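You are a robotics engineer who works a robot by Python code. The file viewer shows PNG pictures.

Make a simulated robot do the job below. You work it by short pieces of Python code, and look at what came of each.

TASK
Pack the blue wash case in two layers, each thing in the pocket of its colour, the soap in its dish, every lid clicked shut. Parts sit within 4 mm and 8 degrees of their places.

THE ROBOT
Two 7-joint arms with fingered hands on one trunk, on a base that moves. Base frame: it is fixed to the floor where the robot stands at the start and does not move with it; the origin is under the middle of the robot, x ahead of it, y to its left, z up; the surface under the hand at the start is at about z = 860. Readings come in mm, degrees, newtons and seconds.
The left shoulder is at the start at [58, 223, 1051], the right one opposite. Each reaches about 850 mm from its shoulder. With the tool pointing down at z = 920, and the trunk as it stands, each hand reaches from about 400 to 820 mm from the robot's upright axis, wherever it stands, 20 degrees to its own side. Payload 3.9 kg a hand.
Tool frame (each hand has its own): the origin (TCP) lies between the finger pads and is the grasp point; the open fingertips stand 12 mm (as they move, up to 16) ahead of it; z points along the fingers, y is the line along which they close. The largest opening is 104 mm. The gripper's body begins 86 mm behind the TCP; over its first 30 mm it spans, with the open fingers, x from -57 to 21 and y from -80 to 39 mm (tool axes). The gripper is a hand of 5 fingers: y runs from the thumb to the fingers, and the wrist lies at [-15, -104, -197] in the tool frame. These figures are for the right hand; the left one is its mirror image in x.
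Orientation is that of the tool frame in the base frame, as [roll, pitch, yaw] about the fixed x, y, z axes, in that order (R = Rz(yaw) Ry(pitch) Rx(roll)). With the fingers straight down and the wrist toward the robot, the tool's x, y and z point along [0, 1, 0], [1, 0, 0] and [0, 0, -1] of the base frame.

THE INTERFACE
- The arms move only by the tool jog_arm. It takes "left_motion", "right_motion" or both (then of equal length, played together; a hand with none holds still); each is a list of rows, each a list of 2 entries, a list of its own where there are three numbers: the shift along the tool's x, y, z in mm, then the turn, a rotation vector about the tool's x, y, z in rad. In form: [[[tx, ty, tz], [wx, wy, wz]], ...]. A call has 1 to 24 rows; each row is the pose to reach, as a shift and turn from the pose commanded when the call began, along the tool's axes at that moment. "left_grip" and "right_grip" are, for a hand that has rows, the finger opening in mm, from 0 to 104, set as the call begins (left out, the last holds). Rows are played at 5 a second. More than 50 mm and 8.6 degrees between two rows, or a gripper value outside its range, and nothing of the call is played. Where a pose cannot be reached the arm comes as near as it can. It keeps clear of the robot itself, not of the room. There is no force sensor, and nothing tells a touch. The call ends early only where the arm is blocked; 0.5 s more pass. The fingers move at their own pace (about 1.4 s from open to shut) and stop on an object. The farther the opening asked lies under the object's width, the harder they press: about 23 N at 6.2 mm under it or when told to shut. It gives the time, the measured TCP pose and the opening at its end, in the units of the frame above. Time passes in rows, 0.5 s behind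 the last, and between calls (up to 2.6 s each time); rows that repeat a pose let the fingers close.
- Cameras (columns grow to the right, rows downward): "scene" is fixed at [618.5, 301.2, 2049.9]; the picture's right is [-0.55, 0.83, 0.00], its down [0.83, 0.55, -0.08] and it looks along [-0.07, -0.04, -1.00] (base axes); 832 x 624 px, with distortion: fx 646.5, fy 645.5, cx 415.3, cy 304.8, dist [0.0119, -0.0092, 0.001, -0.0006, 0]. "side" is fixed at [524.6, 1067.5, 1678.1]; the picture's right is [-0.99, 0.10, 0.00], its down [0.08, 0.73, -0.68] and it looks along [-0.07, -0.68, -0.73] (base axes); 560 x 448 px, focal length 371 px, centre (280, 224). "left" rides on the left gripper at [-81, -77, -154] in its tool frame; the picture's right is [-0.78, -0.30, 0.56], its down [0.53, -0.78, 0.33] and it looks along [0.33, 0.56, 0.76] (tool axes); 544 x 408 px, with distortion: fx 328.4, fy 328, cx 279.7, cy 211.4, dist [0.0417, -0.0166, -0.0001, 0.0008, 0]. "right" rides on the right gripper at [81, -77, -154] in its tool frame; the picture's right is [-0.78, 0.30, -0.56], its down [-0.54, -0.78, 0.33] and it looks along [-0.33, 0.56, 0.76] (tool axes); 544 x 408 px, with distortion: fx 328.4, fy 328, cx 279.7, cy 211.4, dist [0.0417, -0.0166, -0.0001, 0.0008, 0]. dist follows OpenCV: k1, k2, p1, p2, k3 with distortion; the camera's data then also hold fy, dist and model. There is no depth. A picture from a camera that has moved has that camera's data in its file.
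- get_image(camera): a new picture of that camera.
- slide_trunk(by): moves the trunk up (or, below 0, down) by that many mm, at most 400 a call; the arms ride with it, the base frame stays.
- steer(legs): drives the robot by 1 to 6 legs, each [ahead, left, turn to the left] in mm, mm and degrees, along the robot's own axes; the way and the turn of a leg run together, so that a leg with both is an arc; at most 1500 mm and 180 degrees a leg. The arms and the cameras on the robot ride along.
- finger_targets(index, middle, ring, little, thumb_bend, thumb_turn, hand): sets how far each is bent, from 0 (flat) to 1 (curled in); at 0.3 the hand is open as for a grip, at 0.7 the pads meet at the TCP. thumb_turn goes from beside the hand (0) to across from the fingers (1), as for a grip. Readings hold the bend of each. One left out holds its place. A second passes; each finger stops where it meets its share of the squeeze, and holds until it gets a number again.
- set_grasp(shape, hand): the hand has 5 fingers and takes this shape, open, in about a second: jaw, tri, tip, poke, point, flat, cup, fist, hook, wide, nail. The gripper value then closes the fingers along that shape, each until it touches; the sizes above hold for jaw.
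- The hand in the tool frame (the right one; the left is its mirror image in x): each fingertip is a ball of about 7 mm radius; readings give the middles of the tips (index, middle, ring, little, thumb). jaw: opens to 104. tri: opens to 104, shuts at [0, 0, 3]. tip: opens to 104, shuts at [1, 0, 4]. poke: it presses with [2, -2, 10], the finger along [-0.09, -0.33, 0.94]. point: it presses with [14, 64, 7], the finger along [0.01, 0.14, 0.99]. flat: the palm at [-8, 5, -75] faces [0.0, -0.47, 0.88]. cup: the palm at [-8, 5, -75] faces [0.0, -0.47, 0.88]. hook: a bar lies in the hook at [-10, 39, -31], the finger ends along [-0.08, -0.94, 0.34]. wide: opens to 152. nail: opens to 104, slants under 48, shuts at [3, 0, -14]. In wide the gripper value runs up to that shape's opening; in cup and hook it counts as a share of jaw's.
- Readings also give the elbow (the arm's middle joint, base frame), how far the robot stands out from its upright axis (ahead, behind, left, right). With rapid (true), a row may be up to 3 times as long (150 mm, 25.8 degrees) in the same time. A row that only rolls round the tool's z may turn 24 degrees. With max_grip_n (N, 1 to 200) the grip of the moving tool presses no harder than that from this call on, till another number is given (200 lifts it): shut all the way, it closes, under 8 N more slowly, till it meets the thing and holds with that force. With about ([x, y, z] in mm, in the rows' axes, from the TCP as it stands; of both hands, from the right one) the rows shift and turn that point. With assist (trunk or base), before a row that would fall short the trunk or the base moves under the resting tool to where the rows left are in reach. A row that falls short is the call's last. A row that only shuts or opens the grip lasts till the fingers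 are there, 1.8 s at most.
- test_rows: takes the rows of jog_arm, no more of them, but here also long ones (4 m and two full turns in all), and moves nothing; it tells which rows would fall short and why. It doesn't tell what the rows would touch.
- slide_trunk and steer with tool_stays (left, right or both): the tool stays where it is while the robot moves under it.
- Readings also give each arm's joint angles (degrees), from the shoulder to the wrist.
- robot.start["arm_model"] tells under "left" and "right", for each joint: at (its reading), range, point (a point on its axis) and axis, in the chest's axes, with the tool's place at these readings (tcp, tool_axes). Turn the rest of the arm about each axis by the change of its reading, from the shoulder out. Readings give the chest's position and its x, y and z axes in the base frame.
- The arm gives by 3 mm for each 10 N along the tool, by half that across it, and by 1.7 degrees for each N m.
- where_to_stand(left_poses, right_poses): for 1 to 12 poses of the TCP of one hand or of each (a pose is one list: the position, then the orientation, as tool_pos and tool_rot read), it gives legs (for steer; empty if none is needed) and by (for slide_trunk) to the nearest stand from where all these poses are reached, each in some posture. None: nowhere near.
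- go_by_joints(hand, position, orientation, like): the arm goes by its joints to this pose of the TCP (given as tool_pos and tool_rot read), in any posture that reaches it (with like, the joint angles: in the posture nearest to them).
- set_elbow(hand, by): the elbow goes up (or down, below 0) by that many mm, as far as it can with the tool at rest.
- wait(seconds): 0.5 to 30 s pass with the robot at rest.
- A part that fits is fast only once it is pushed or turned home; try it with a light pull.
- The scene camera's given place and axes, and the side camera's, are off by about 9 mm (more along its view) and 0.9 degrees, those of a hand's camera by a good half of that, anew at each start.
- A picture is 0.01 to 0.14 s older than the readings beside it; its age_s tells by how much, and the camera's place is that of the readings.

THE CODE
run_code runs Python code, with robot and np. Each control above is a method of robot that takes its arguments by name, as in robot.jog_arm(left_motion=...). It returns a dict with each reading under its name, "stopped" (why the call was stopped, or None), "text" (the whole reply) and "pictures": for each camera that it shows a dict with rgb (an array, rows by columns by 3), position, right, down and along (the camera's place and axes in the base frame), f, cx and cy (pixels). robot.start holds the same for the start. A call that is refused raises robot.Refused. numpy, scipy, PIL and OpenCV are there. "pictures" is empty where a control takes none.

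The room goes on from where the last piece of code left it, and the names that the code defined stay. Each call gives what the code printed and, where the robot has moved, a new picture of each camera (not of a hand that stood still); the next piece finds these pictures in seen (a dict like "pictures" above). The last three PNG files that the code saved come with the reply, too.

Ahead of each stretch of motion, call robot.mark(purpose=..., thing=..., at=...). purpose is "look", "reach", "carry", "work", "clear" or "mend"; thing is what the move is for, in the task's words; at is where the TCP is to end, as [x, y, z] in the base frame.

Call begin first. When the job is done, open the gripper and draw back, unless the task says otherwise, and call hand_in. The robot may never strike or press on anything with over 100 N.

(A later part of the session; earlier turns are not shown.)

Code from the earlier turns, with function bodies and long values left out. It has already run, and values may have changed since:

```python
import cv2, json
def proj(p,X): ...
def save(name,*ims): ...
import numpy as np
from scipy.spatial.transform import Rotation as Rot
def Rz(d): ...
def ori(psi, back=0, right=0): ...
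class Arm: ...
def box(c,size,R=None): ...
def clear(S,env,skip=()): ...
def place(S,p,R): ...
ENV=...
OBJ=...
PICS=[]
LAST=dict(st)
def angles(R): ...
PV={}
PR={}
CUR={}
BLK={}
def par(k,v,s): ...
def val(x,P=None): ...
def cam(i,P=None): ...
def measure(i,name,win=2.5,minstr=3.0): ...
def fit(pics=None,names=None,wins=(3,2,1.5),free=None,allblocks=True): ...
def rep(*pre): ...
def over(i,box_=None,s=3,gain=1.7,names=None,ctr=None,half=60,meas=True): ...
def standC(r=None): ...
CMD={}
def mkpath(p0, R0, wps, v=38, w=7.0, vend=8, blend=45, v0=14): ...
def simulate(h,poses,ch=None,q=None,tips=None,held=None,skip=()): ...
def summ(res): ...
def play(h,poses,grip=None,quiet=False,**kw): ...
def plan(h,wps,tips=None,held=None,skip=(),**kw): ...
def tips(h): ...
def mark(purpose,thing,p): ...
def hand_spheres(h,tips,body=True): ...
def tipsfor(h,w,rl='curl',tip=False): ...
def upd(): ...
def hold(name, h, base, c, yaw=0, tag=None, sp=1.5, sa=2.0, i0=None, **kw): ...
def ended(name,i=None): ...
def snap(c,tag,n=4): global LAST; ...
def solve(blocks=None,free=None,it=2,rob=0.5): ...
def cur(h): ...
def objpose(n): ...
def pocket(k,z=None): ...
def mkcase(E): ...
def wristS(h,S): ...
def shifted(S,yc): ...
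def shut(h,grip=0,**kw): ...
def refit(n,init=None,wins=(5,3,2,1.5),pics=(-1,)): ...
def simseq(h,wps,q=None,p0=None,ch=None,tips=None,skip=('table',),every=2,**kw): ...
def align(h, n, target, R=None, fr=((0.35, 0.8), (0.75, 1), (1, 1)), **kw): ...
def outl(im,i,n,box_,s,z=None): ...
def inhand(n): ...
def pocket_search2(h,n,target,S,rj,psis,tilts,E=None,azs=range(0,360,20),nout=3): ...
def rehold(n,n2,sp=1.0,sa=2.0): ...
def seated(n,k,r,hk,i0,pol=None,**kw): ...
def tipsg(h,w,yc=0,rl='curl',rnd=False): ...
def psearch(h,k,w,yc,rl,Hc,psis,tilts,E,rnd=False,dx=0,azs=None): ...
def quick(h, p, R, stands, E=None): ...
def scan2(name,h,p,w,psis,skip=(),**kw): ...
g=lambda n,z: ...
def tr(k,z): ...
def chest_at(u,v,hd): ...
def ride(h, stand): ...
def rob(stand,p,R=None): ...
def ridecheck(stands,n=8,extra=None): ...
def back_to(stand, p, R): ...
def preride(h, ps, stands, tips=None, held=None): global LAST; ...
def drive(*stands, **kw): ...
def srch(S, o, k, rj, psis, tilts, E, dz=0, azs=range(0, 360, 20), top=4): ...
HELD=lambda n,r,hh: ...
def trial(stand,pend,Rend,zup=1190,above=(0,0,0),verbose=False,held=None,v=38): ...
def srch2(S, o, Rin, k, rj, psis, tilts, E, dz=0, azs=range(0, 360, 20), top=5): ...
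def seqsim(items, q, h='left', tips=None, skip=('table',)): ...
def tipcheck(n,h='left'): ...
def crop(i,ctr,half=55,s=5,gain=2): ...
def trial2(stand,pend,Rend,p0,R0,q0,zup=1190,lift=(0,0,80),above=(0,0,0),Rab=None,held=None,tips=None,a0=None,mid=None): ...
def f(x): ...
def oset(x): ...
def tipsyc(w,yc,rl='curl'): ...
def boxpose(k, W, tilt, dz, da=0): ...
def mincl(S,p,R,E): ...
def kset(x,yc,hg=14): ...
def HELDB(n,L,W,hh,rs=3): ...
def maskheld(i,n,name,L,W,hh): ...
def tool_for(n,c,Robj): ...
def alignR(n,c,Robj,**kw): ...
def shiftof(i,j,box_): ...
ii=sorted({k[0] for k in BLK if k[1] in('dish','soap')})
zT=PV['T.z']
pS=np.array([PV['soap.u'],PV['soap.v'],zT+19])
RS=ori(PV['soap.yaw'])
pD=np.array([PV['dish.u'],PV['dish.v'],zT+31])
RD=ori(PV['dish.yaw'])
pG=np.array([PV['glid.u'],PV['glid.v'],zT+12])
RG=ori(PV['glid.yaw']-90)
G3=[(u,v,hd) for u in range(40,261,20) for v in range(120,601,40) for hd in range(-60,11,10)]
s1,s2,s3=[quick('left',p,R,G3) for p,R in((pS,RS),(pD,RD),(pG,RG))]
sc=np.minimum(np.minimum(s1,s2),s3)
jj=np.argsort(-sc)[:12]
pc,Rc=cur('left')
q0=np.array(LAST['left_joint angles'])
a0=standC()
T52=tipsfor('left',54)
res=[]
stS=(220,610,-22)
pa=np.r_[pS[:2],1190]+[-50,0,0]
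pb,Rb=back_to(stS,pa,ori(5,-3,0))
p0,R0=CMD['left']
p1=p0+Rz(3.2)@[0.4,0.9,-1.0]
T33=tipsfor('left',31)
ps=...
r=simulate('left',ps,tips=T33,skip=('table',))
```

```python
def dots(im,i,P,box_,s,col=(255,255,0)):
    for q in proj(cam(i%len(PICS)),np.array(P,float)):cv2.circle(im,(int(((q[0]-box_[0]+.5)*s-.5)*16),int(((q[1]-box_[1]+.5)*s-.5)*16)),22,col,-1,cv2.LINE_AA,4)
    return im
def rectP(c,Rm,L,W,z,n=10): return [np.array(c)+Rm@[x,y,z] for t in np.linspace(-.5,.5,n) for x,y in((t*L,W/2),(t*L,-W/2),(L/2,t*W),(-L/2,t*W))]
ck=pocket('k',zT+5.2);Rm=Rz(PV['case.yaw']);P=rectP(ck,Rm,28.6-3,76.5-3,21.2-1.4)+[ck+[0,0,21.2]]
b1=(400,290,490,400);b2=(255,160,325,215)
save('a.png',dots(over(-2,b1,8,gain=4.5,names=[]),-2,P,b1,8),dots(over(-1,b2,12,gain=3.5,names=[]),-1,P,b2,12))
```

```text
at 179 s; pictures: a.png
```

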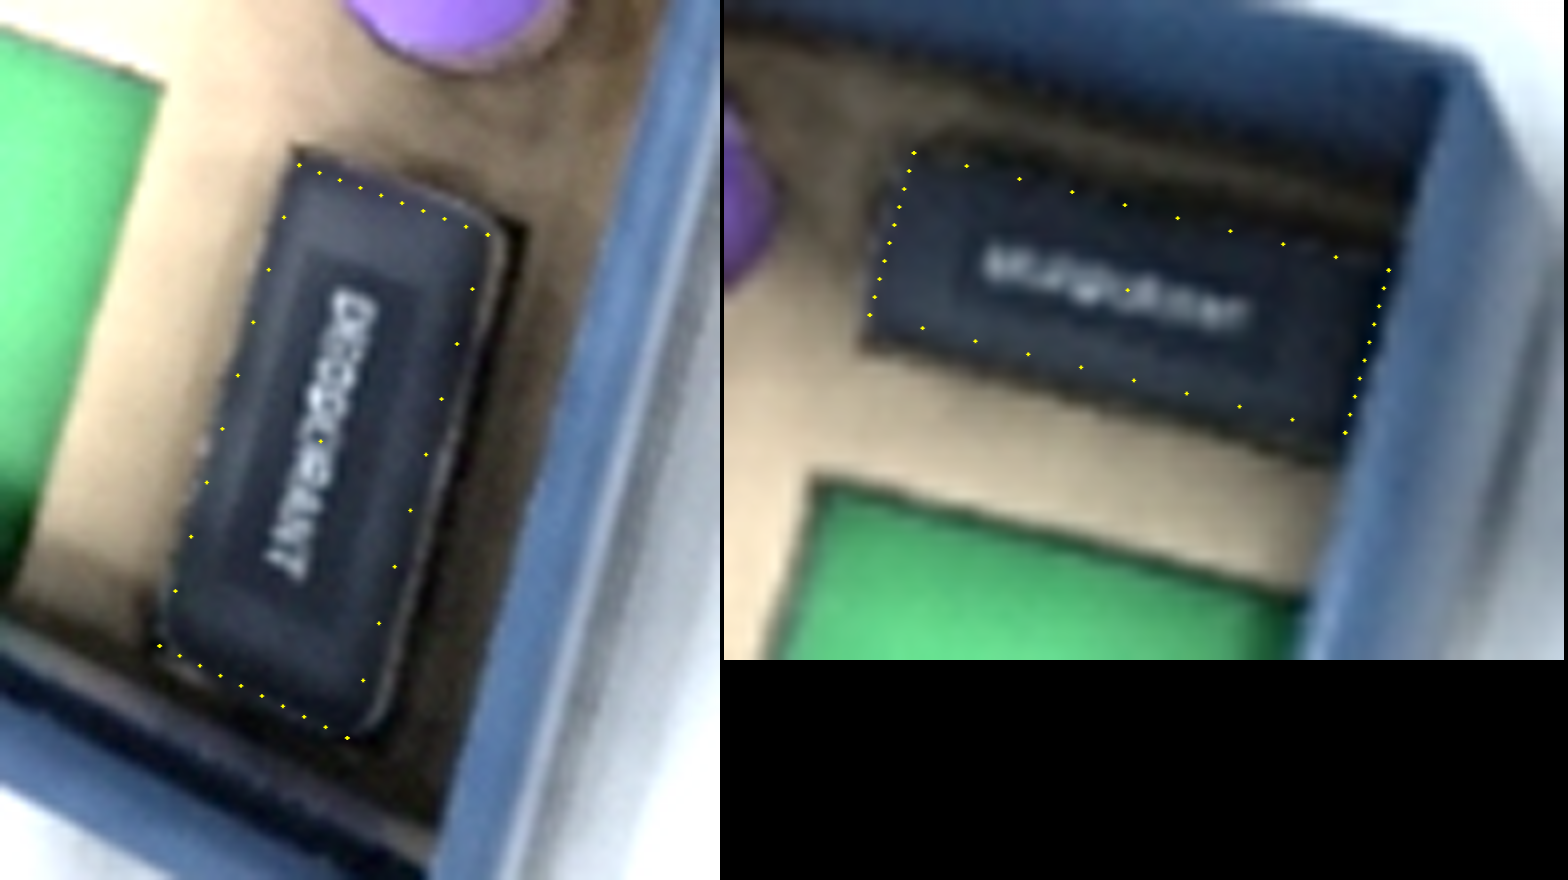

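```python
OBJ['kC']=box(pocket('k',zT+5.2+10.6),[28.6,76.5,21.2],Rz(PV['case.yaw']))
for n in('Pk','Pk_r'):
    if n in CUR:ended(n,len(PICS)-2);[BLK.pop((k,n),None) for k in(len(PICS)-1,len(PICS)-2)]
mark('reach','soap',pS)
drive(stS);print(standC(),cur('left')[0],angles(cur('left')[1]))
p_=snap('scene','s0');fit(pics=[-2,-1]);rep('soap','dish','glid')
ps=plan('left',[(pS+[-10,0,130],RS),(pS+[0,0,55],RS)],tips=T52,skip=('table',))
play('left',ps,grip=52);tips('left')
p_=snap('left','s_above');fit(pics=[-1]);rep('soap','dish')
save('a.png',over(-1,(130,100,460,400),3))
```

```text
now [222.2 613.9 -21.8]
[222.21 613.92 -21.81] [ 747.3   448.4  1190.61] [ 5.13 -2.64 -0.14]
soap.u=794.87(0.15) v=442.08(0.13) yaw=15.04(0.14) L=40.99(0.19) W=69.14(0.23) h=21.43(0.39) rho=6.22(0.64)
dish.u=897.45(0.23) v=482.51(0.21) yaw=-34.06(0.31) L=54.87(0.24) W=81.96(0.29) h=18.12(0.62)
glid.u=430.16(0.15) v=487.53(0.14) yaw=16.11(0.10) L=82.17(0.14) W=54.33(0.18) h=11.97(0.72) rho=5.08(1.06) z0=-3.10(0.77)
rows 11 ikerr 0.0 margin 29 arm (58.7, 'board', 10) hand (37.6, 'rack', 10) held (999, '', 0) other 336 qend [  85    6 -108   64   56  -78  106]
left p [793.9 441.  932.4] ang [49.5 -0.2  0. ] w 51.3 q [  85    5 -108   64   56  -78  106] elb [ 628.  709. 1226.] clr (56.9, 'board', 44)
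   lag [-0.89 -1.3  -1.76] [-0.15  0.17 -0.  ]
left bend [0.5, 0.5, 0.95, 0.96, 0.51, 1.0] tips [[-9.1, 33.4, 4.3], [9.2, 33.6, 4.0], [25.9, -7.3, -54.8], [37.6, -7.9, -61.0], [-0.7, -33.8, 3.4]] w 51.3
soap.u=794.82(0.15) v=442.07(0.13) yaw=15.04(0.14) L=40.99(0.19) W=69.11(0.23) h=21.41(0.39) rho=6.19(0.64)
dish.u=897.04(0.23) v=483.02(0.18) yaw=-34.77(0.19) L=54.27(0.24) W=81.94(0.27) h=17.65(0.55)
at 186 s; pictures: scene, right, left, side, a.png
```

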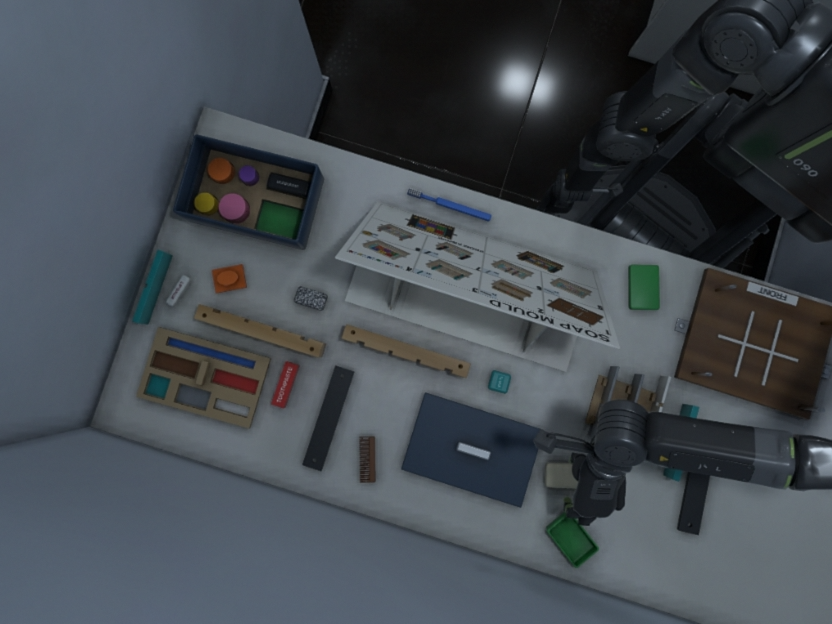

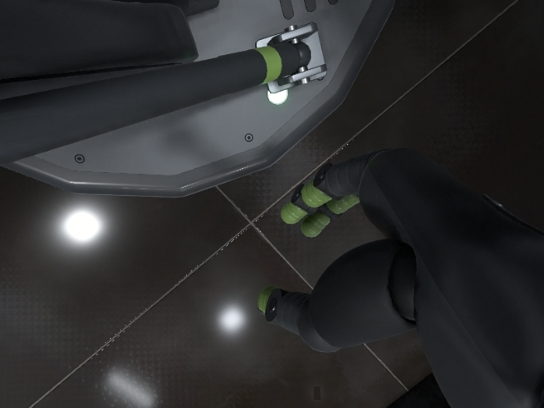

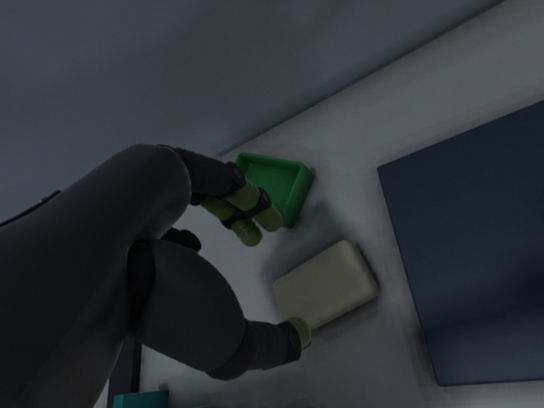

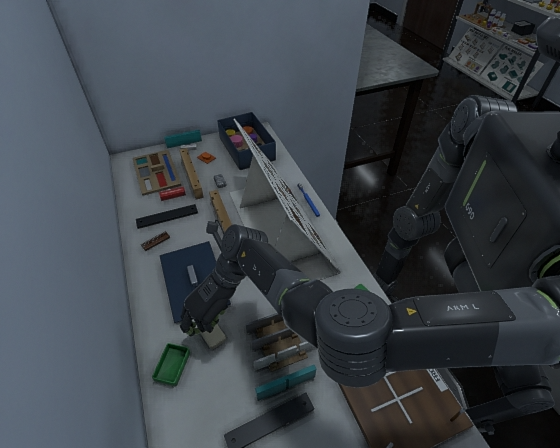

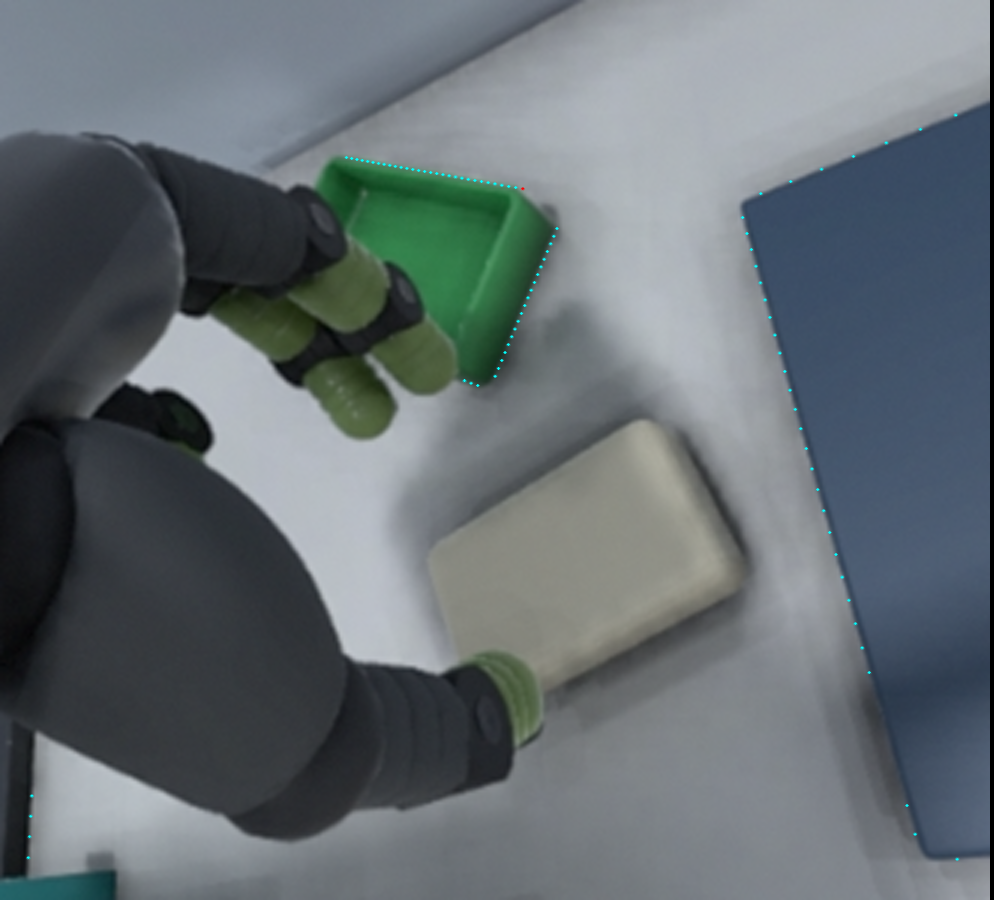

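```python
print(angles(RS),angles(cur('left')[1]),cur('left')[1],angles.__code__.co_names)
for k in list(BLK):
    if k[1]=='dish':BLK.pop(k)
for k,x,sd in(('dish.h',22,1.5),('dish.L',52.6,.5),('dish.W',80.8,.5),('dish.u',896.0,2),('dish.v',483,2)):PV[k]=x;PR[k]=(x,sd)
CUR['dish'].pop('pol');CUR['dish']['lw']=.25;CUR['dish']['cams']=('left',);CUR['dish']['cr']=4
i=len(PICS)-1;ii=[78,79,80,i]
CUR['soap'].pop('pol');CUR['soap']['lw']=0.05;CUR['soap']['cams']=('left','scene')
PV['dish.h']=23;fit(pics=ii,names=['dish','soap'],wins=(4,3,2,1.5));rep('dish','soap')
save('a.png',over(80,(165,0,365,175),4,gain=2.4),over(i,(215,135,395,335),4,gain=2.4))
```

```text
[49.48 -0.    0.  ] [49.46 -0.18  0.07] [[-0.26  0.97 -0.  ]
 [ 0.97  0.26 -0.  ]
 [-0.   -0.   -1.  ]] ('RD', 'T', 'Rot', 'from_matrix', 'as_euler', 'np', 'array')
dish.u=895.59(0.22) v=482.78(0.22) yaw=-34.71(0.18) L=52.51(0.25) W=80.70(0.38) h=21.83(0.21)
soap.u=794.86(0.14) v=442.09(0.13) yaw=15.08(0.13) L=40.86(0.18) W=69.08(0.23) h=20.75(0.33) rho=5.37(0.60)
at 186 s; pictures: a.png
```

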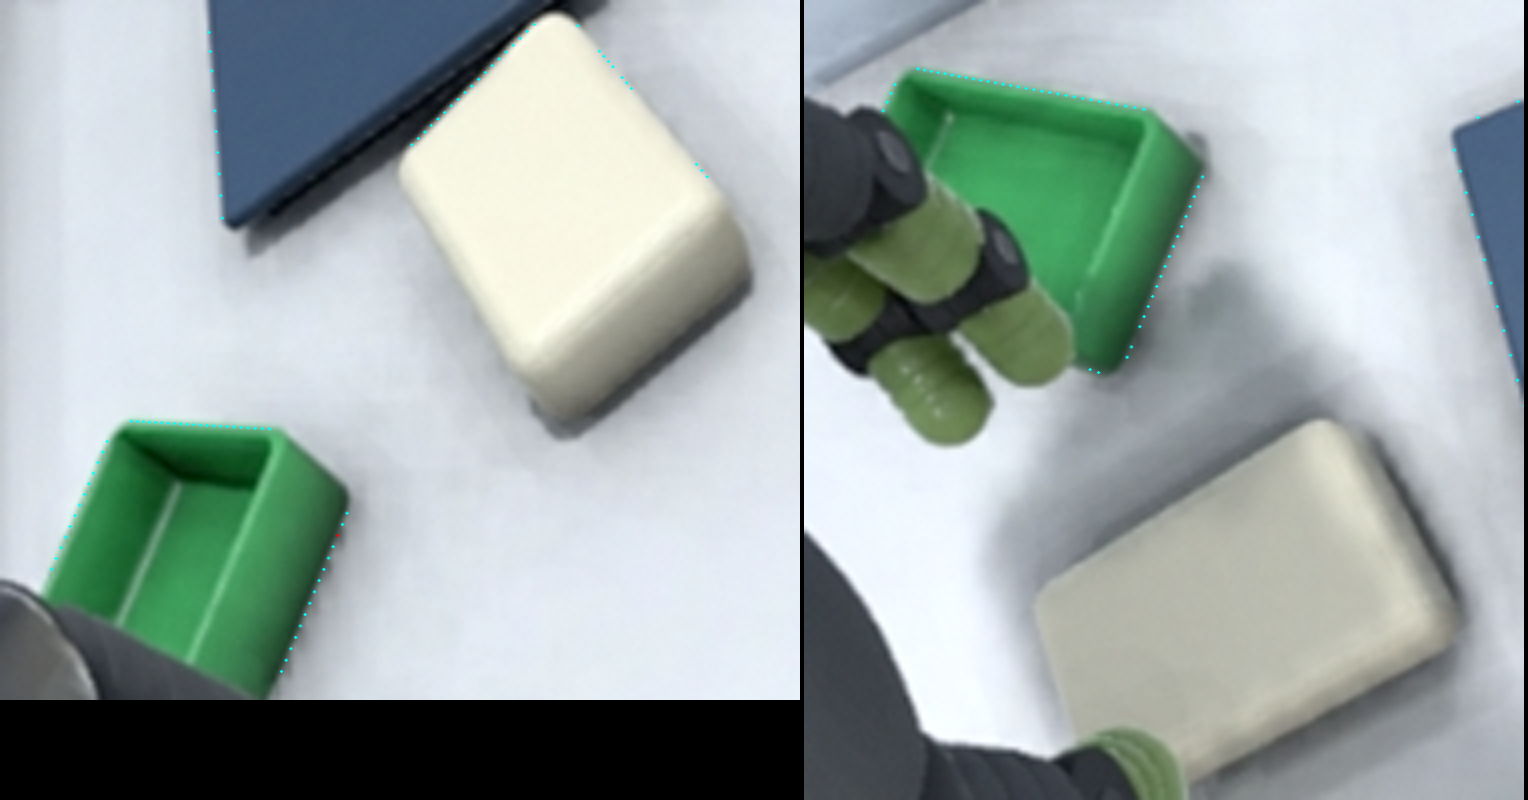

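```python
RD=np.array([[0,1,0],[1,0,0],[0,0,-1.]]);print(ori(0),angles(RS),angles(cur('left')[1]))
import types,dis
def gl(co):
    s={x.argval for x in dis.get_instructions(co) if x.opname=='LOAD_GLOBAL'}
    for c in co.co_consts:
        if isinstance(c,types.CodeType):s|=gl(c)
    return s
used={}
for n_,f_ in list(globals().items()):
    fs=[f_] if isinstance(f_,types.FunctionType) else [m for m in vars(f_).values() if isinstance(m,types.FunctionType)] if isinstance(f_,type) and f_.__module__ in('__main__','builtins',None) else[]
    for ff in fs:
        if ff.__globals__ is globals():
            for x in gl(ff.__code__):
                if x in globals() and not isinstance(globals()[x],(types.FunctionType,types.ModuleType,type)):used.setdefault(x,[]).append(n_)
print({k:(type(globals()[k]).__name__,v[:3]) for k,v in used.items()})
upd();zT=PV['T.z'];pDi=np.array([PV['dish.u'],PV['dish.v'],zT+31]);RDi=ori(PV['dish.yaw']);RG=ori(PV['glid.yaw']-90);st_=tuple(standC())
C_=mkpath(pS,RS,[(pS+[0,0,70],RS),(pDi+[0,0,60],RDi),(pDi,RDi)]);D_=mkpath(pDi,RDi,[(pDi+[-20,0,70],RDi),(pG+[170,10,80],RG),(pG+[0,0,50],RG),(pG,RG)]);F_=mkpath(pG,RG,[(pG+[0,0,50],RG),(pG+[170,10,85],RG),(pDi+[-20,0,70],RDi),(pDi,RDi)])
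print(seqsim([(st_,C_),(st_,D_),(st_,F_)],LAST['left_joint angles'],tips=tipsfor('left',64),skip=('table','soap','dish','glid'))[0])
```

```text
[[ 0.  1.  0.]
 [ 1.  0.  0.]
 [ 0.  0. -1.]] [15. -0.  0.] [15.05 -0.23 -0.04]
{'robot': ('Robot', ['avg', 'gbj', 'play']), 'TH': ('float64', ['uvT', 'T2B']), 'RT': ('ndarray', ['toT', 'chestT', 'poseT']), 'RD': ('ndarray', ['ori', 'angles']), 'CASE': ('dict', ['cs', 'mkcase', 'upd']), 'PV': ('dict', ['mkcase', 'cam', 'par']), 'JAR': ('dict', ['env_in']), 'ENV': ('dict', ['env_in', 'scan', 'snap']), 'OBJ': ('dict', ['scan', 'snap', 'jpath']), 'ARM': ('dict', ['armclear', 'family', 'sweep']), 'BIG': ('dict', ['armclear', 'quick']), 'LOG': ('list', ['rec']), 'LAST': ('dict', ['rec', 'standT', 'show']), 'MOUNT': ('dict', ['snap', 'toolpose']), 'PICS': ('list', ['cam', 'camkeys', 'points']), 'PR': ('dict', ['par', 'solve', 'rep']), 'BLK': ('dict', ['measure', 'bres', 'solve']), 'CUR': ('dict', ['measure', 'bres', 'solve']), 'SD': ('dict', ['solve', 'rep']), 'So': ('ndarray', ['f']), 'Ec': ('dict', ['f']), 'TM': ('int', ['f']), 'CMD': ('dict', ['drive', 'sync', 'rows_of']), 'F3': ('list', ['chain']), 'FIX': ('set', ['upd'])}
[(np.float64(0.0), 27, (58.8, 'board'), 13.3, [79, 17, -105, 48, 75, -35, 31]), (np.float64(0.0), 11, (61.4, 'chest'), 17.0, [67, 22, -114, 128, 17, -65, 73]), (np.float64(0.0), 11, (61.4, 'chest'), 13.3, [79, 17, -107, 48, 76, -35, 32])]
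at 186 s; pictures: none, as the robot has not moved
```

```python
def approach(pt,Rt,fr=((.35,.8),(.68,1),(.9,1),(1,1)),under=1.0,**kw):
    pc,Rc=cur('left');p0,R0=CMD['left'];rv=Rot.from_matrix(Rt@Rc.T).as_rotvec();d=pt-pc-[0,0,under];print('d',d.round(2),np.degrees(rv).round(2))
    return play('left',[(p0+d*[g_,g_,f_],Rot.from_rotvec(rv*g_).as_matrix()@R0) for f_,g_ in fr],**kw)
def tipsin(n,yaw=None,z=None):
    pc,Rc=cur('left');T=np.array(LAST['left_fingertips']);print('tips',[(Rz(-(PV[n+'.yaw'] if yaw is None else yaw))@(pc+Rc@T[j]-[PV[n+'.u'],PV[n+'.v'],PV['T.z']])).round(1).tolist() for j in(0,1,4)],angles(Rc))
RS=ori(PV['soap.yaw']);pS=np.array([PV['soap.u'],PV['soap.v'],zT+14.6])-RS@[0,-0.8,3.6]
approach(pS,RS)
p_=snap('left','s_at');fit(pics=[-1]);rep('soap','dish');tipsin('soap')
save('a.png',over(-1,(190,120,390,360),4,gain=2.3))
```

```text
d [  1.15   1.03 -56.35] [ 0.1  -0.21  0.03]
left p [795.1 442.  877.7] ang [15.1  0.3  0. ] w 51.3 q [  79    3 -109   58   52  -74  107] elb [ 612.  700. 1191.] clr (70.0, 'board', 45)
   lag [-0.82 -1.33 -0.11] [-0.02 -0.07  0.07]
soap.u=794.87(0.14) v=442.04(0.13) yaw=15.08(0.13) L=40.83(0.18) W=69.07(0.23) h=20.60(0.32) rho=5.21(0.60)
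dish.u=895.52(0.20) v=482.76(0.19) yaw=-34.64(0.15) L=52.56(0.22) W=80.55(0.34) h=21.77(0.19)
tips [[34.1, -9.0, 13.8], [34.3, 9.3, 14.1], [-33.1, -0.6, 14.4]] [15.04  0.32 -0.02]
at 188 s; pictures: scene, left, side, a.png
```

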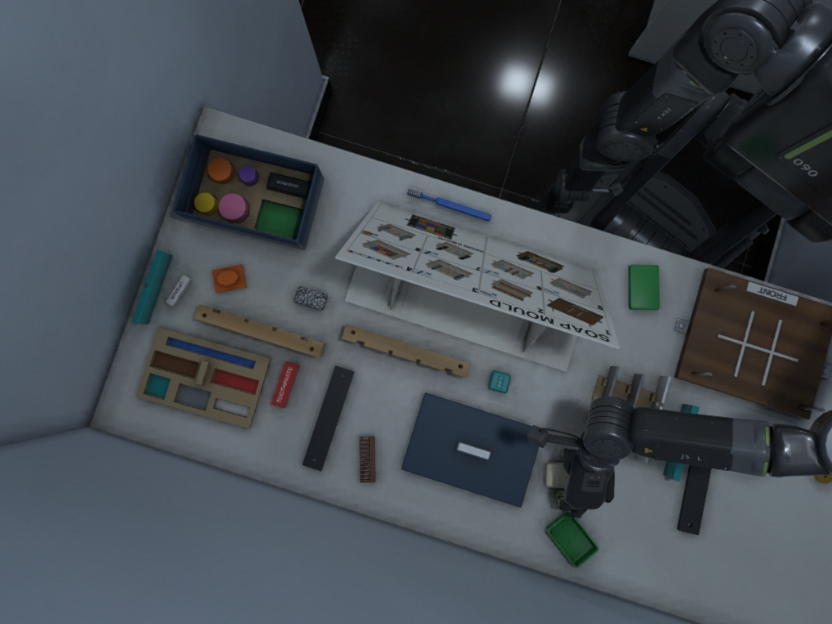

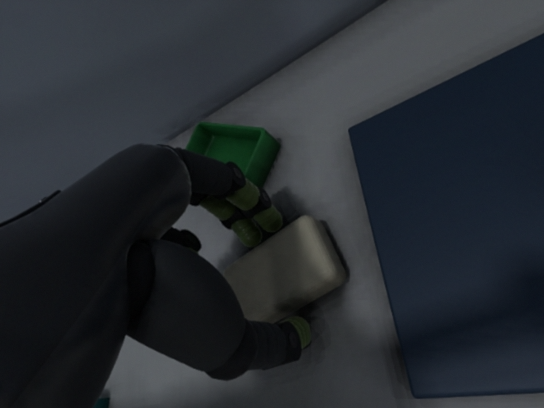

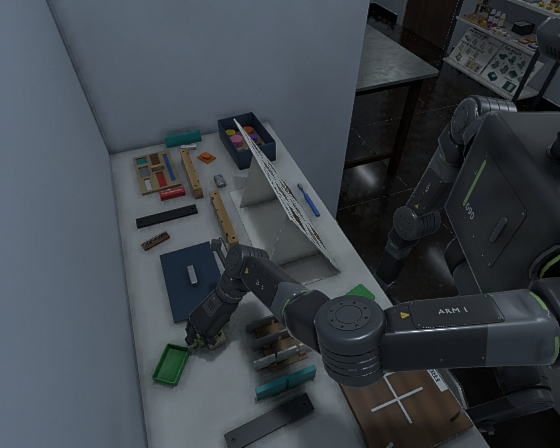

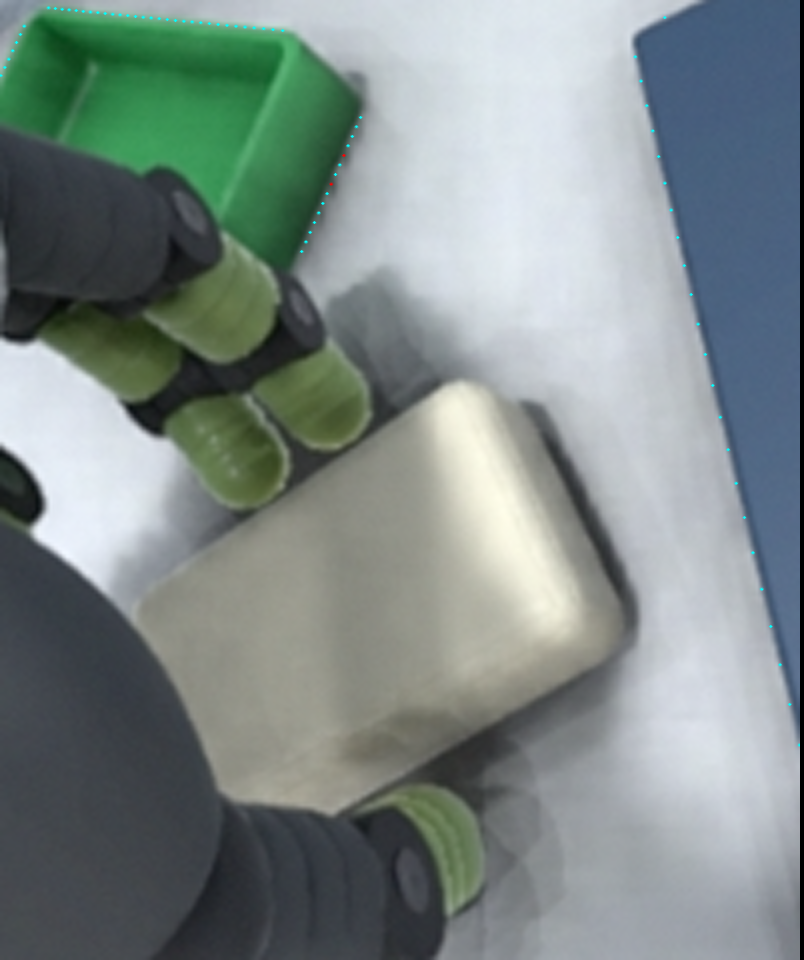

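```python
CUR['soap']['lw']=0.5;i=len(PICS)-1
for k in(i-1,i):measure(k,'soap',2,minstr=1.5)
solve();rep('soap');im1=over(i,(205,200,365,350),5,gain=2.3)
shut('left');p_=snap('left','s_grip');ended('soap',i+1);fit(pics=[-1]);OBJ.pop('soap')
sb=np.array([PV['soap.u'],PV['soap.v'],zT]);hold('soap','left',CUR['soap'],sb,yaw=PV['soap.yaw'],sa=2);refit('soapH',wins=(3,2,1.5));tipcheck('soapH');print(objpose('soapH')[0]-sb,objpose('soapH')[1][:,2])
save('a.png',im1,over(-1,(205,200,365,350),5,gain=2.3))
```

```text
soap.u=794.90(0.14) v=442.04(0.12) yaw=15.07(0.12) L=40.73(0.17) W=68.86(0.21) h=20.11(0.24) rho=4.17(0.47)
left bend [0.56, 0.56, 0.97, 0.98, 0.55, 1.0] tips [[-7.6, 25.4, 5.0], [8.9, 25.5, 4.2], [25.4, -6.6, -57.8], [36.5, -8.2, -63.6], [-0.1, -26.1, 3.2]] w 36.4
soapH.x=-0.17(0.28) y=-1.78(0.51) z=17.29(0.66) rz=0.21(0.59) rx=-0.17(1.10) ry=0.06(1.51)
[(np.float64(28.12), [27.1, -7.6, 12.4]), (np.float64(28.67), [27.2, 8.9, 13.3]), (np.float64(24.39), [-24.4, 0.1, 14.0])]
[-1.22 -0.48  0.34] [-0.  0.  1.]
at 189 s; pictures: scene, left, side, a.png
```

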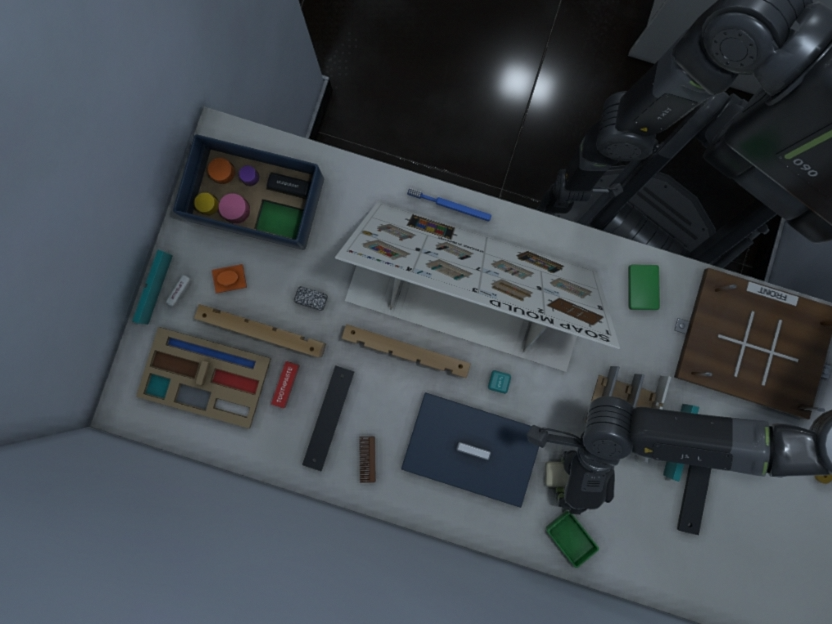

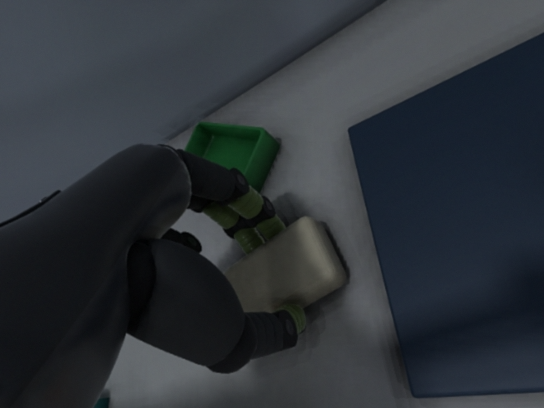

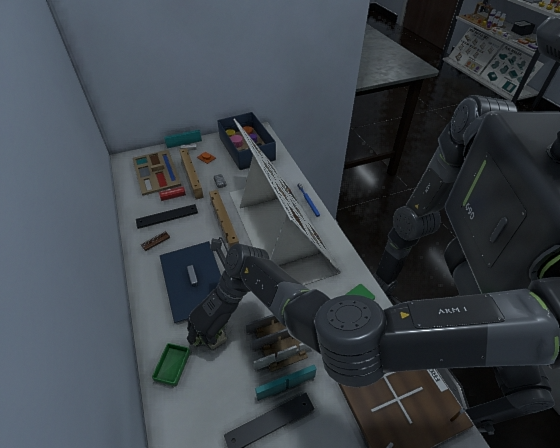

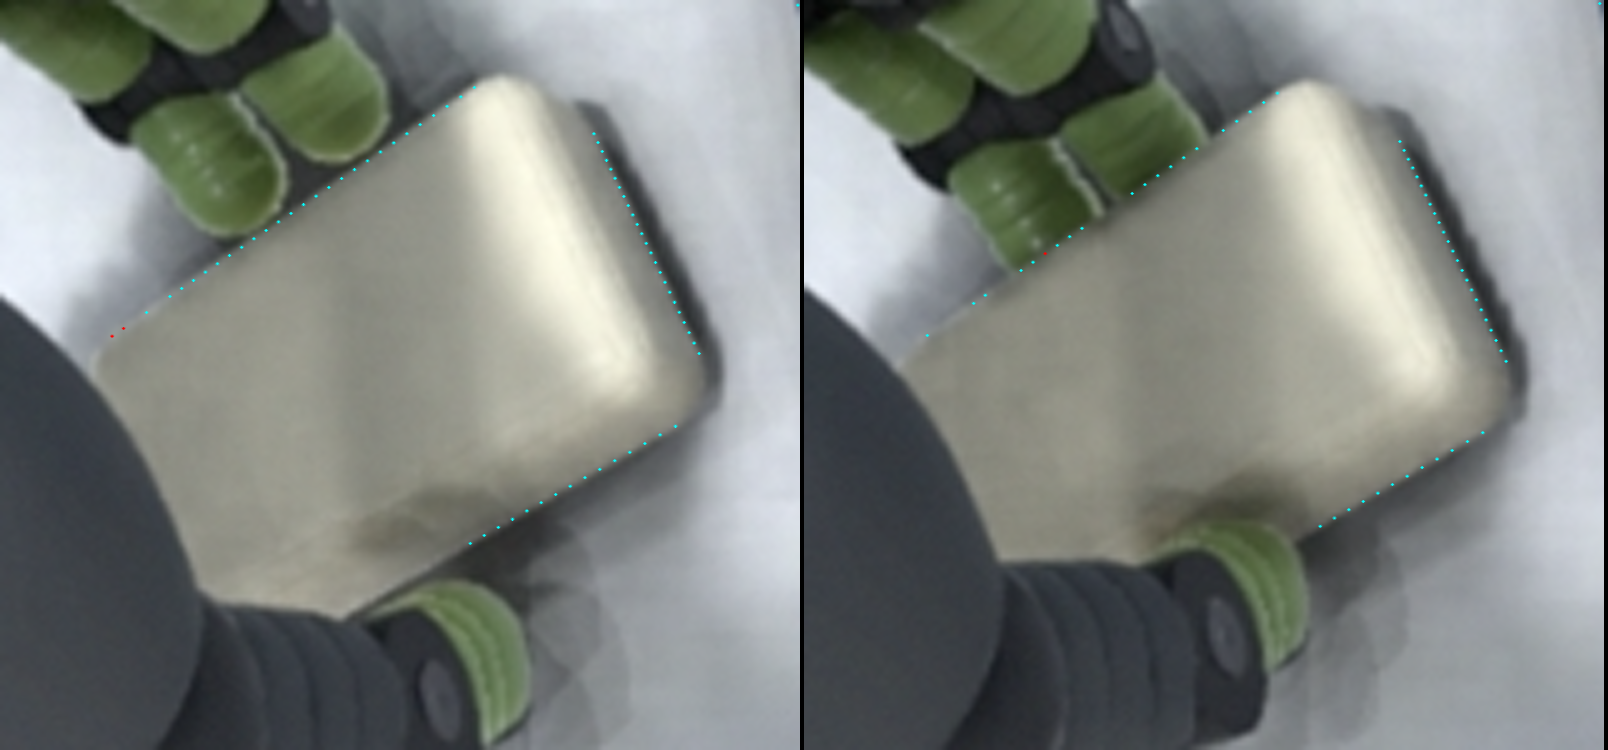

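```python
def dishpose(z): return np.array([PV['dish.u'],PV['dish.v'],PV['T.z']+z]),Rz(PV['dish.yaw'])
pd_,Rd_=tool_for('soapH',*dishpose(30));hs=HELDB('soapH',40.7,68.9,20,4);p0,R0=CMD['left']
ps=plan('left',[(p0+[0,0,55],R0),(pd_+[-6,0,30],Rd_),(pd_,Rd_)],held=hs,skip=('table',),v0=8,blend=30,vend=6)
mark('carry','soap into its dish',pd_+[0,0,-12])
play('left',ps);tips('left')
p_=snap('left','s_dish');maskheld(-1,'soapH','soap',40.7,68.9,20);fit(pics=[-1]);rep('soapH','dish')
c,Ro=objpose('soapH');print(Rz(-PV['dish.yaw'])@(c-dishpose(0)[0]),np.degrees(Rot.from_matrix(Ro@dishpose(0)[1].T).as_rotvec()))
save('a.png',over(-1,(200,180,420,380),5,gain=2.3))
```

```text
rows 13 ikerr 0.0 margin 27 arm (61.3, 'board', 1) hand (13.8, 'wallB', 12) held (8.1, 'dish', 12) other 336 qend [  80   18 -105   50   74  -37   32]
left p [896.  481.1 908.1] ang [-34.5   0.5   0.1] w 32.8 q [  81   17 -106   51   73  -36   34] elb [ 642.  778. 1205.] clr (95.1, 'wallB', 35)
   lag [-0.91 -0.85  0.74] [-0.17 -0.14  0.34]
left bend [0.57, 0.57, 1.0, 1.0, 0.55, 1.0] tips [[-7.5, 23.8, 3.8], [7.2, 24.2, 3.3], [24.7, -5.5, -64.9], [36.4, -5.5, -70.0], [-0.4, -27.1, 2.9]] w 32.8
soapH.x=-0.28(0.30) y=-2.02(0.51) z=17.21(0.68) rz=0.09(0.55) rx=0.30(1.05) ry=-0.38(1.53)
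dish.u=895.41(0.19) v=482.82(0.17) yaw=-34.62(0.11) L=52.75(0.18) W=80.53(0.31) h=21.62(0.17)
[ 0.58 -0.47 29.45] [-0.06 -0.74  0.14]
at 193 s; pictures: scene, left, side, a.png
```

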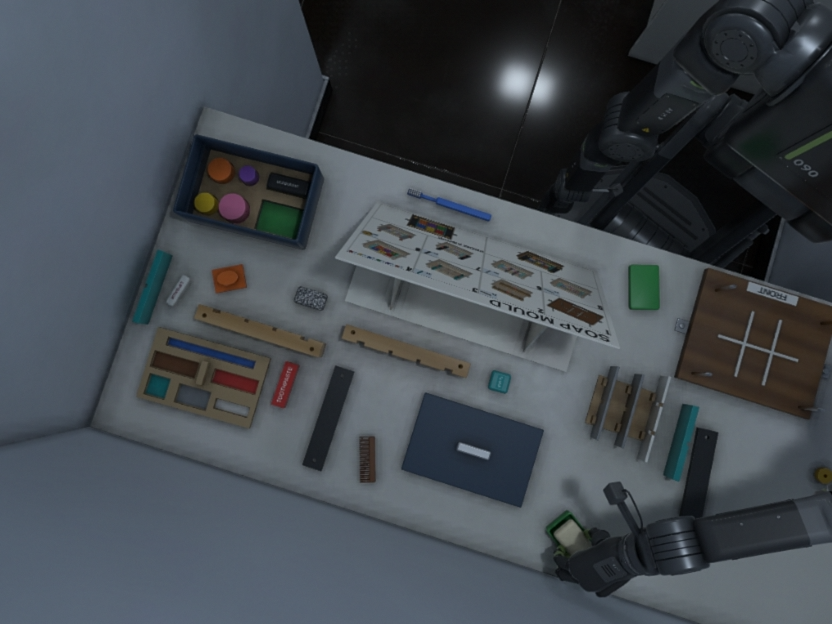

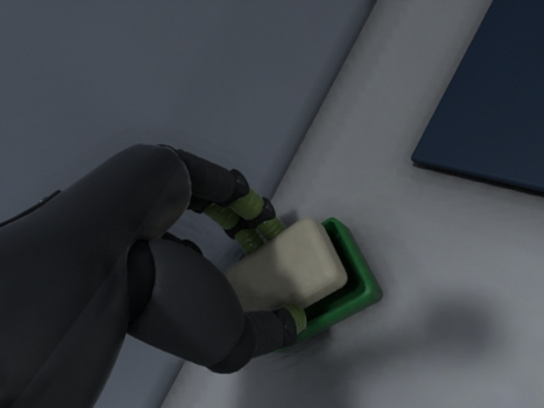

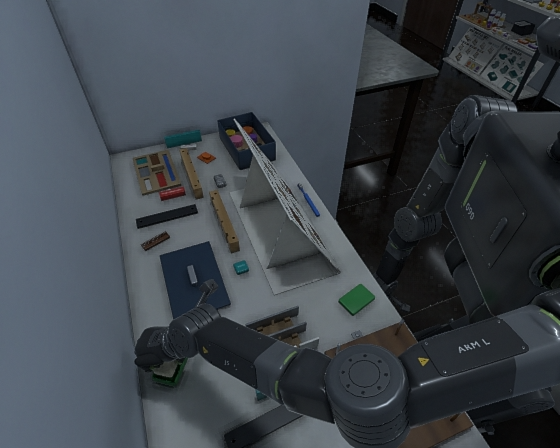

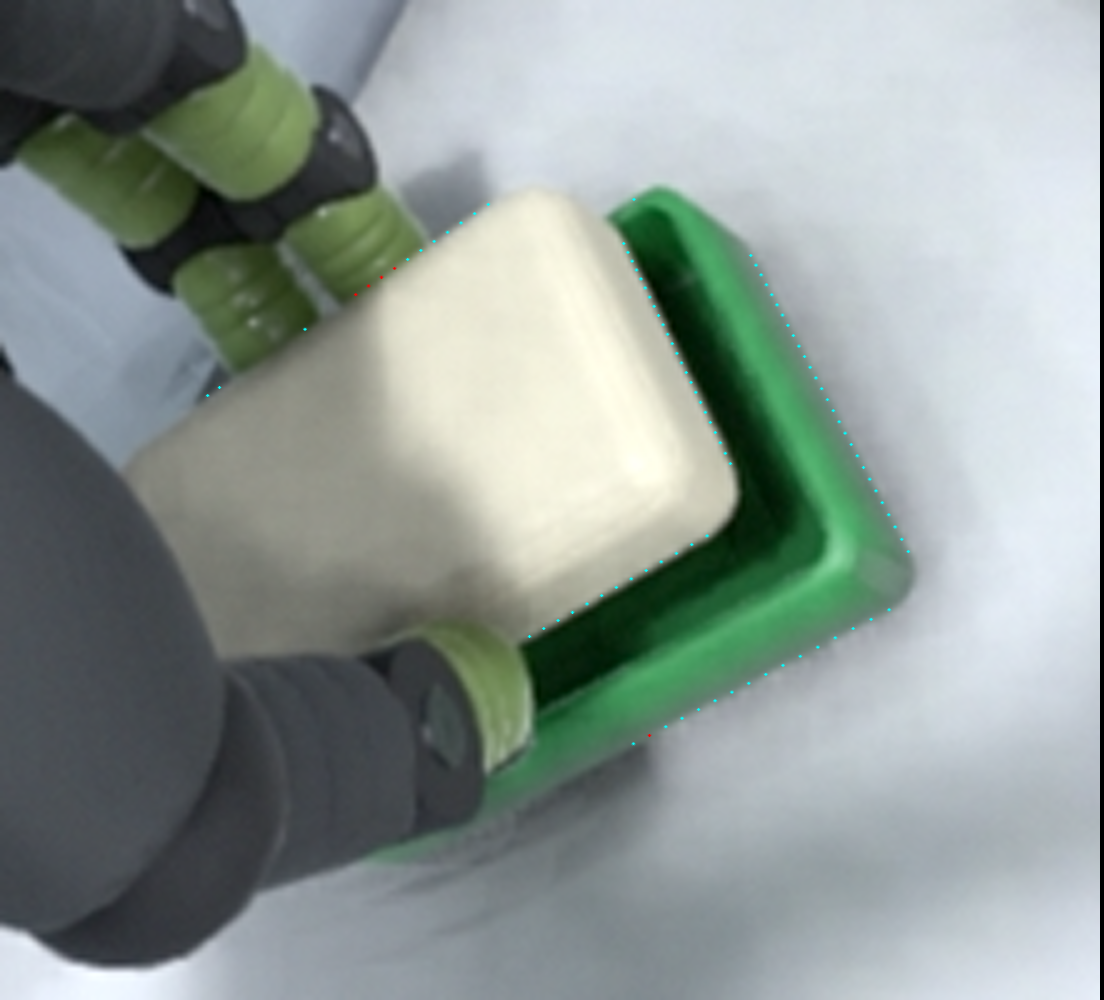

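```python
alignR('soapH',*dishpose(16.6),fr=((.45,.9),(.8,1),(1,1)))
p_=snap('left','s_low');maskheld(-1,'soapH','soap',40.7,68.9,20);fit(pics=[-1]);c,Ro=objpose('soapH');dd=Rz(-PV['dish.yaw'])@(c-dishpose(0)[0]);print(dd)
if np.abs(dd[:2]).max()<1.8 and dd[2]<19.5:
    mark('clear','soap',CMD['left'][0]);p0,R0=CMD['left']
    play('left',[(p0,R0)]*2,grip=48);tips('left')
    p_=snap('left','s_in');ended('soapH',len(PICS)-1);fit(pics=[-1]);rep('dish')
save('a.png',over(-2,(200,180,400,380),4,gain=2.3),over(-1,(200,180,400,380),4,gain=2.3))
```

```text
d [  0.01   0.7  -12.88] [ 0.06  0.74 -0.14]
left p [894.2 481.9 894.7] ang [-34.8  -0.5  -0.2] w 32.8 q [  79   16 -105   48   75  -36   31] elb [ 635.  771. 1198.] clr (92.4, 'wallB', 35)
   lag [-2.75 -0.71  0.22] [0.1  0.11 0.18]
[-1.36 -1.17 18.  ]
left p [895.1 483.1 893.4] ang [-34.8  -0.4  -0.2] w 48.0 q [  79   16 -105   48   75  -36   31] elb [ 634.  771. 1196.] clr (91.4, 'wallB', 35)
   lag [-1.79  0.47 -1.08] [0.05 0.03 0.18]
left bend [0.51, 0.51, 0.95, 0.96, 0.51, 1.0] tips [[-8.9, 31.3, 4.2], [8.8, 31.3, 4.1], [24.1, -6.6, -55.8], [36.0, -7.5, -62.0], [0.4, -32.3, 3.1]] w 48.0
dish.u=895.40(0.18) v=482.81(0.16) yaw=-34.69(0.10) L=52.83(0.17) W=80.57(0.27) h=21.58(0.17)
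at 195 s; pictures: scene, left, side, a.png
```

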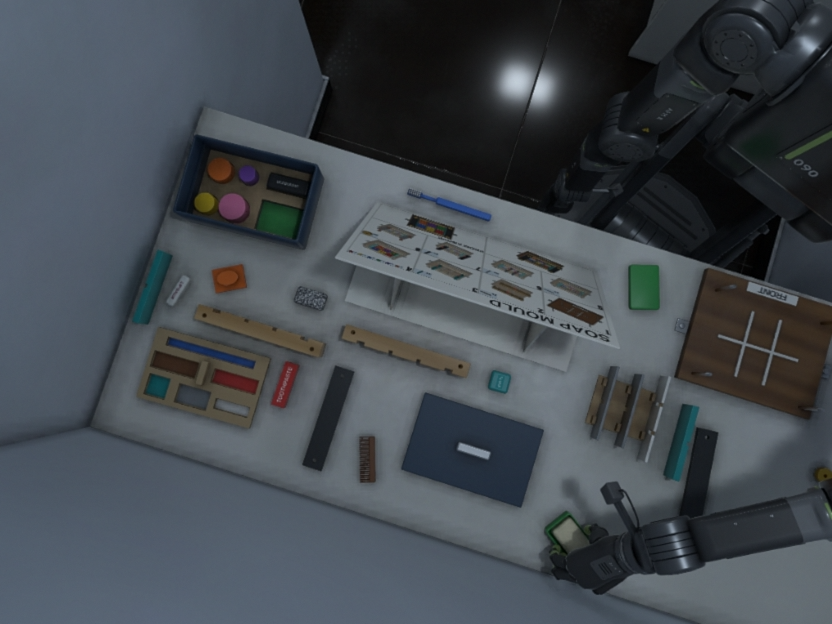

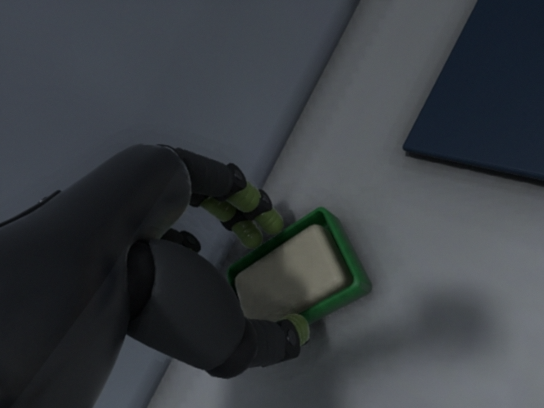

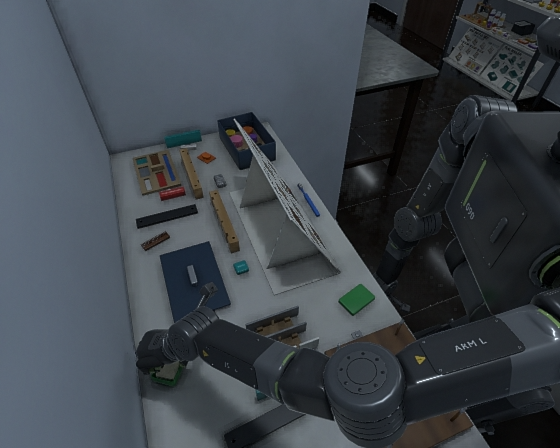

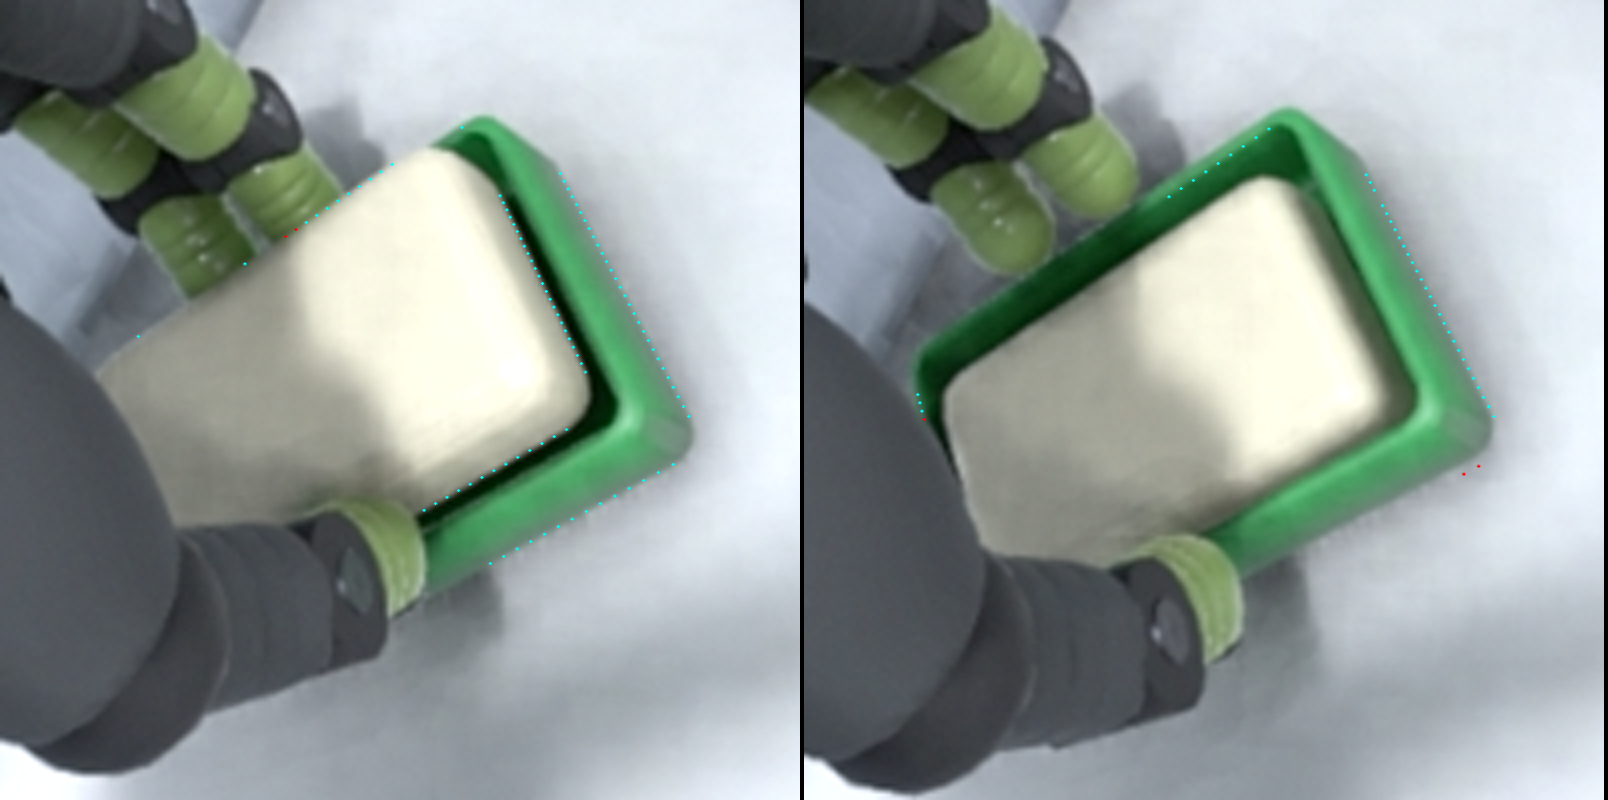

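```python
i=len(PICS)-1;BLK.pop((i,'dish'),None);ended('dish',i)
def recurve(n,n2,i0,sp=2,sa=2,**kw):
    C_=dict(CUR[n]);C_.update(u=par(n2+'.u',val(C_['u']),sp),v=par(n2+'.v',val(C_['v']),sp),yaw=par(n2+'.yaw',val(C_['yaw']),sa),t=(i0,1e9));C_.update(kw);CUR[n2]=C_
recurve('dish','dish2',i,lw=.4);solve()
CUR['soap2']=dict(u=par('soap2.u',PV['dish.u'],2),v=par('soap2.v',PV['dish.v'],2),yaw=par('soap2.yaw',PV['dish.yaw'],3),L='soap.L',W='soap.W',z0='T.z',z1=('T.z',par('soap2.z',22,2)),rho='soap.rho',cr=5,own=('soap','dish'),mode='topfar',t=(i,1e9),pol=(1,0,1))
p_=snap('scene','s_in');fit(pics=[i,i+1],names=['dish2','soap2'],wins=(4,3,2,1.5));rep('dish2','soap2')
im1=over(i,(200,180,400,380),4,gain=2.3)
pG=np.array([PV['glid.u'],PV['glid.v'],zT+12]);p0,R0=CMD['left'];T64=tipsfor('left',64)
ps=plan('left',[(p0+[-12,0,60],R0),(pG+[170,12,85],RG),(pG+[20,0,62],RG),(pG+[0,0,45],RG)],tips=T64,skip=('table','dish'),v0=10,blend=35,v=42)
save('a.png',im1)
```

```text
dish2.u=896.97(0.27) v=480.99(0.49) yaw=-35.58(0.22)
soap2.u=895.50(0.48) v=483.05(0.61) yaw=-34.62(0.21) z=24.83(0.57)
rows 16 ikerr 0.0 margin 11 arm (61.8, 'chest', 15) hand (13.7, 'wallB', 0) held (999, '', 0) other 149 qend [  72   22 -110  133   24  -69   73]
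at 195 s; pictures: a.png
```

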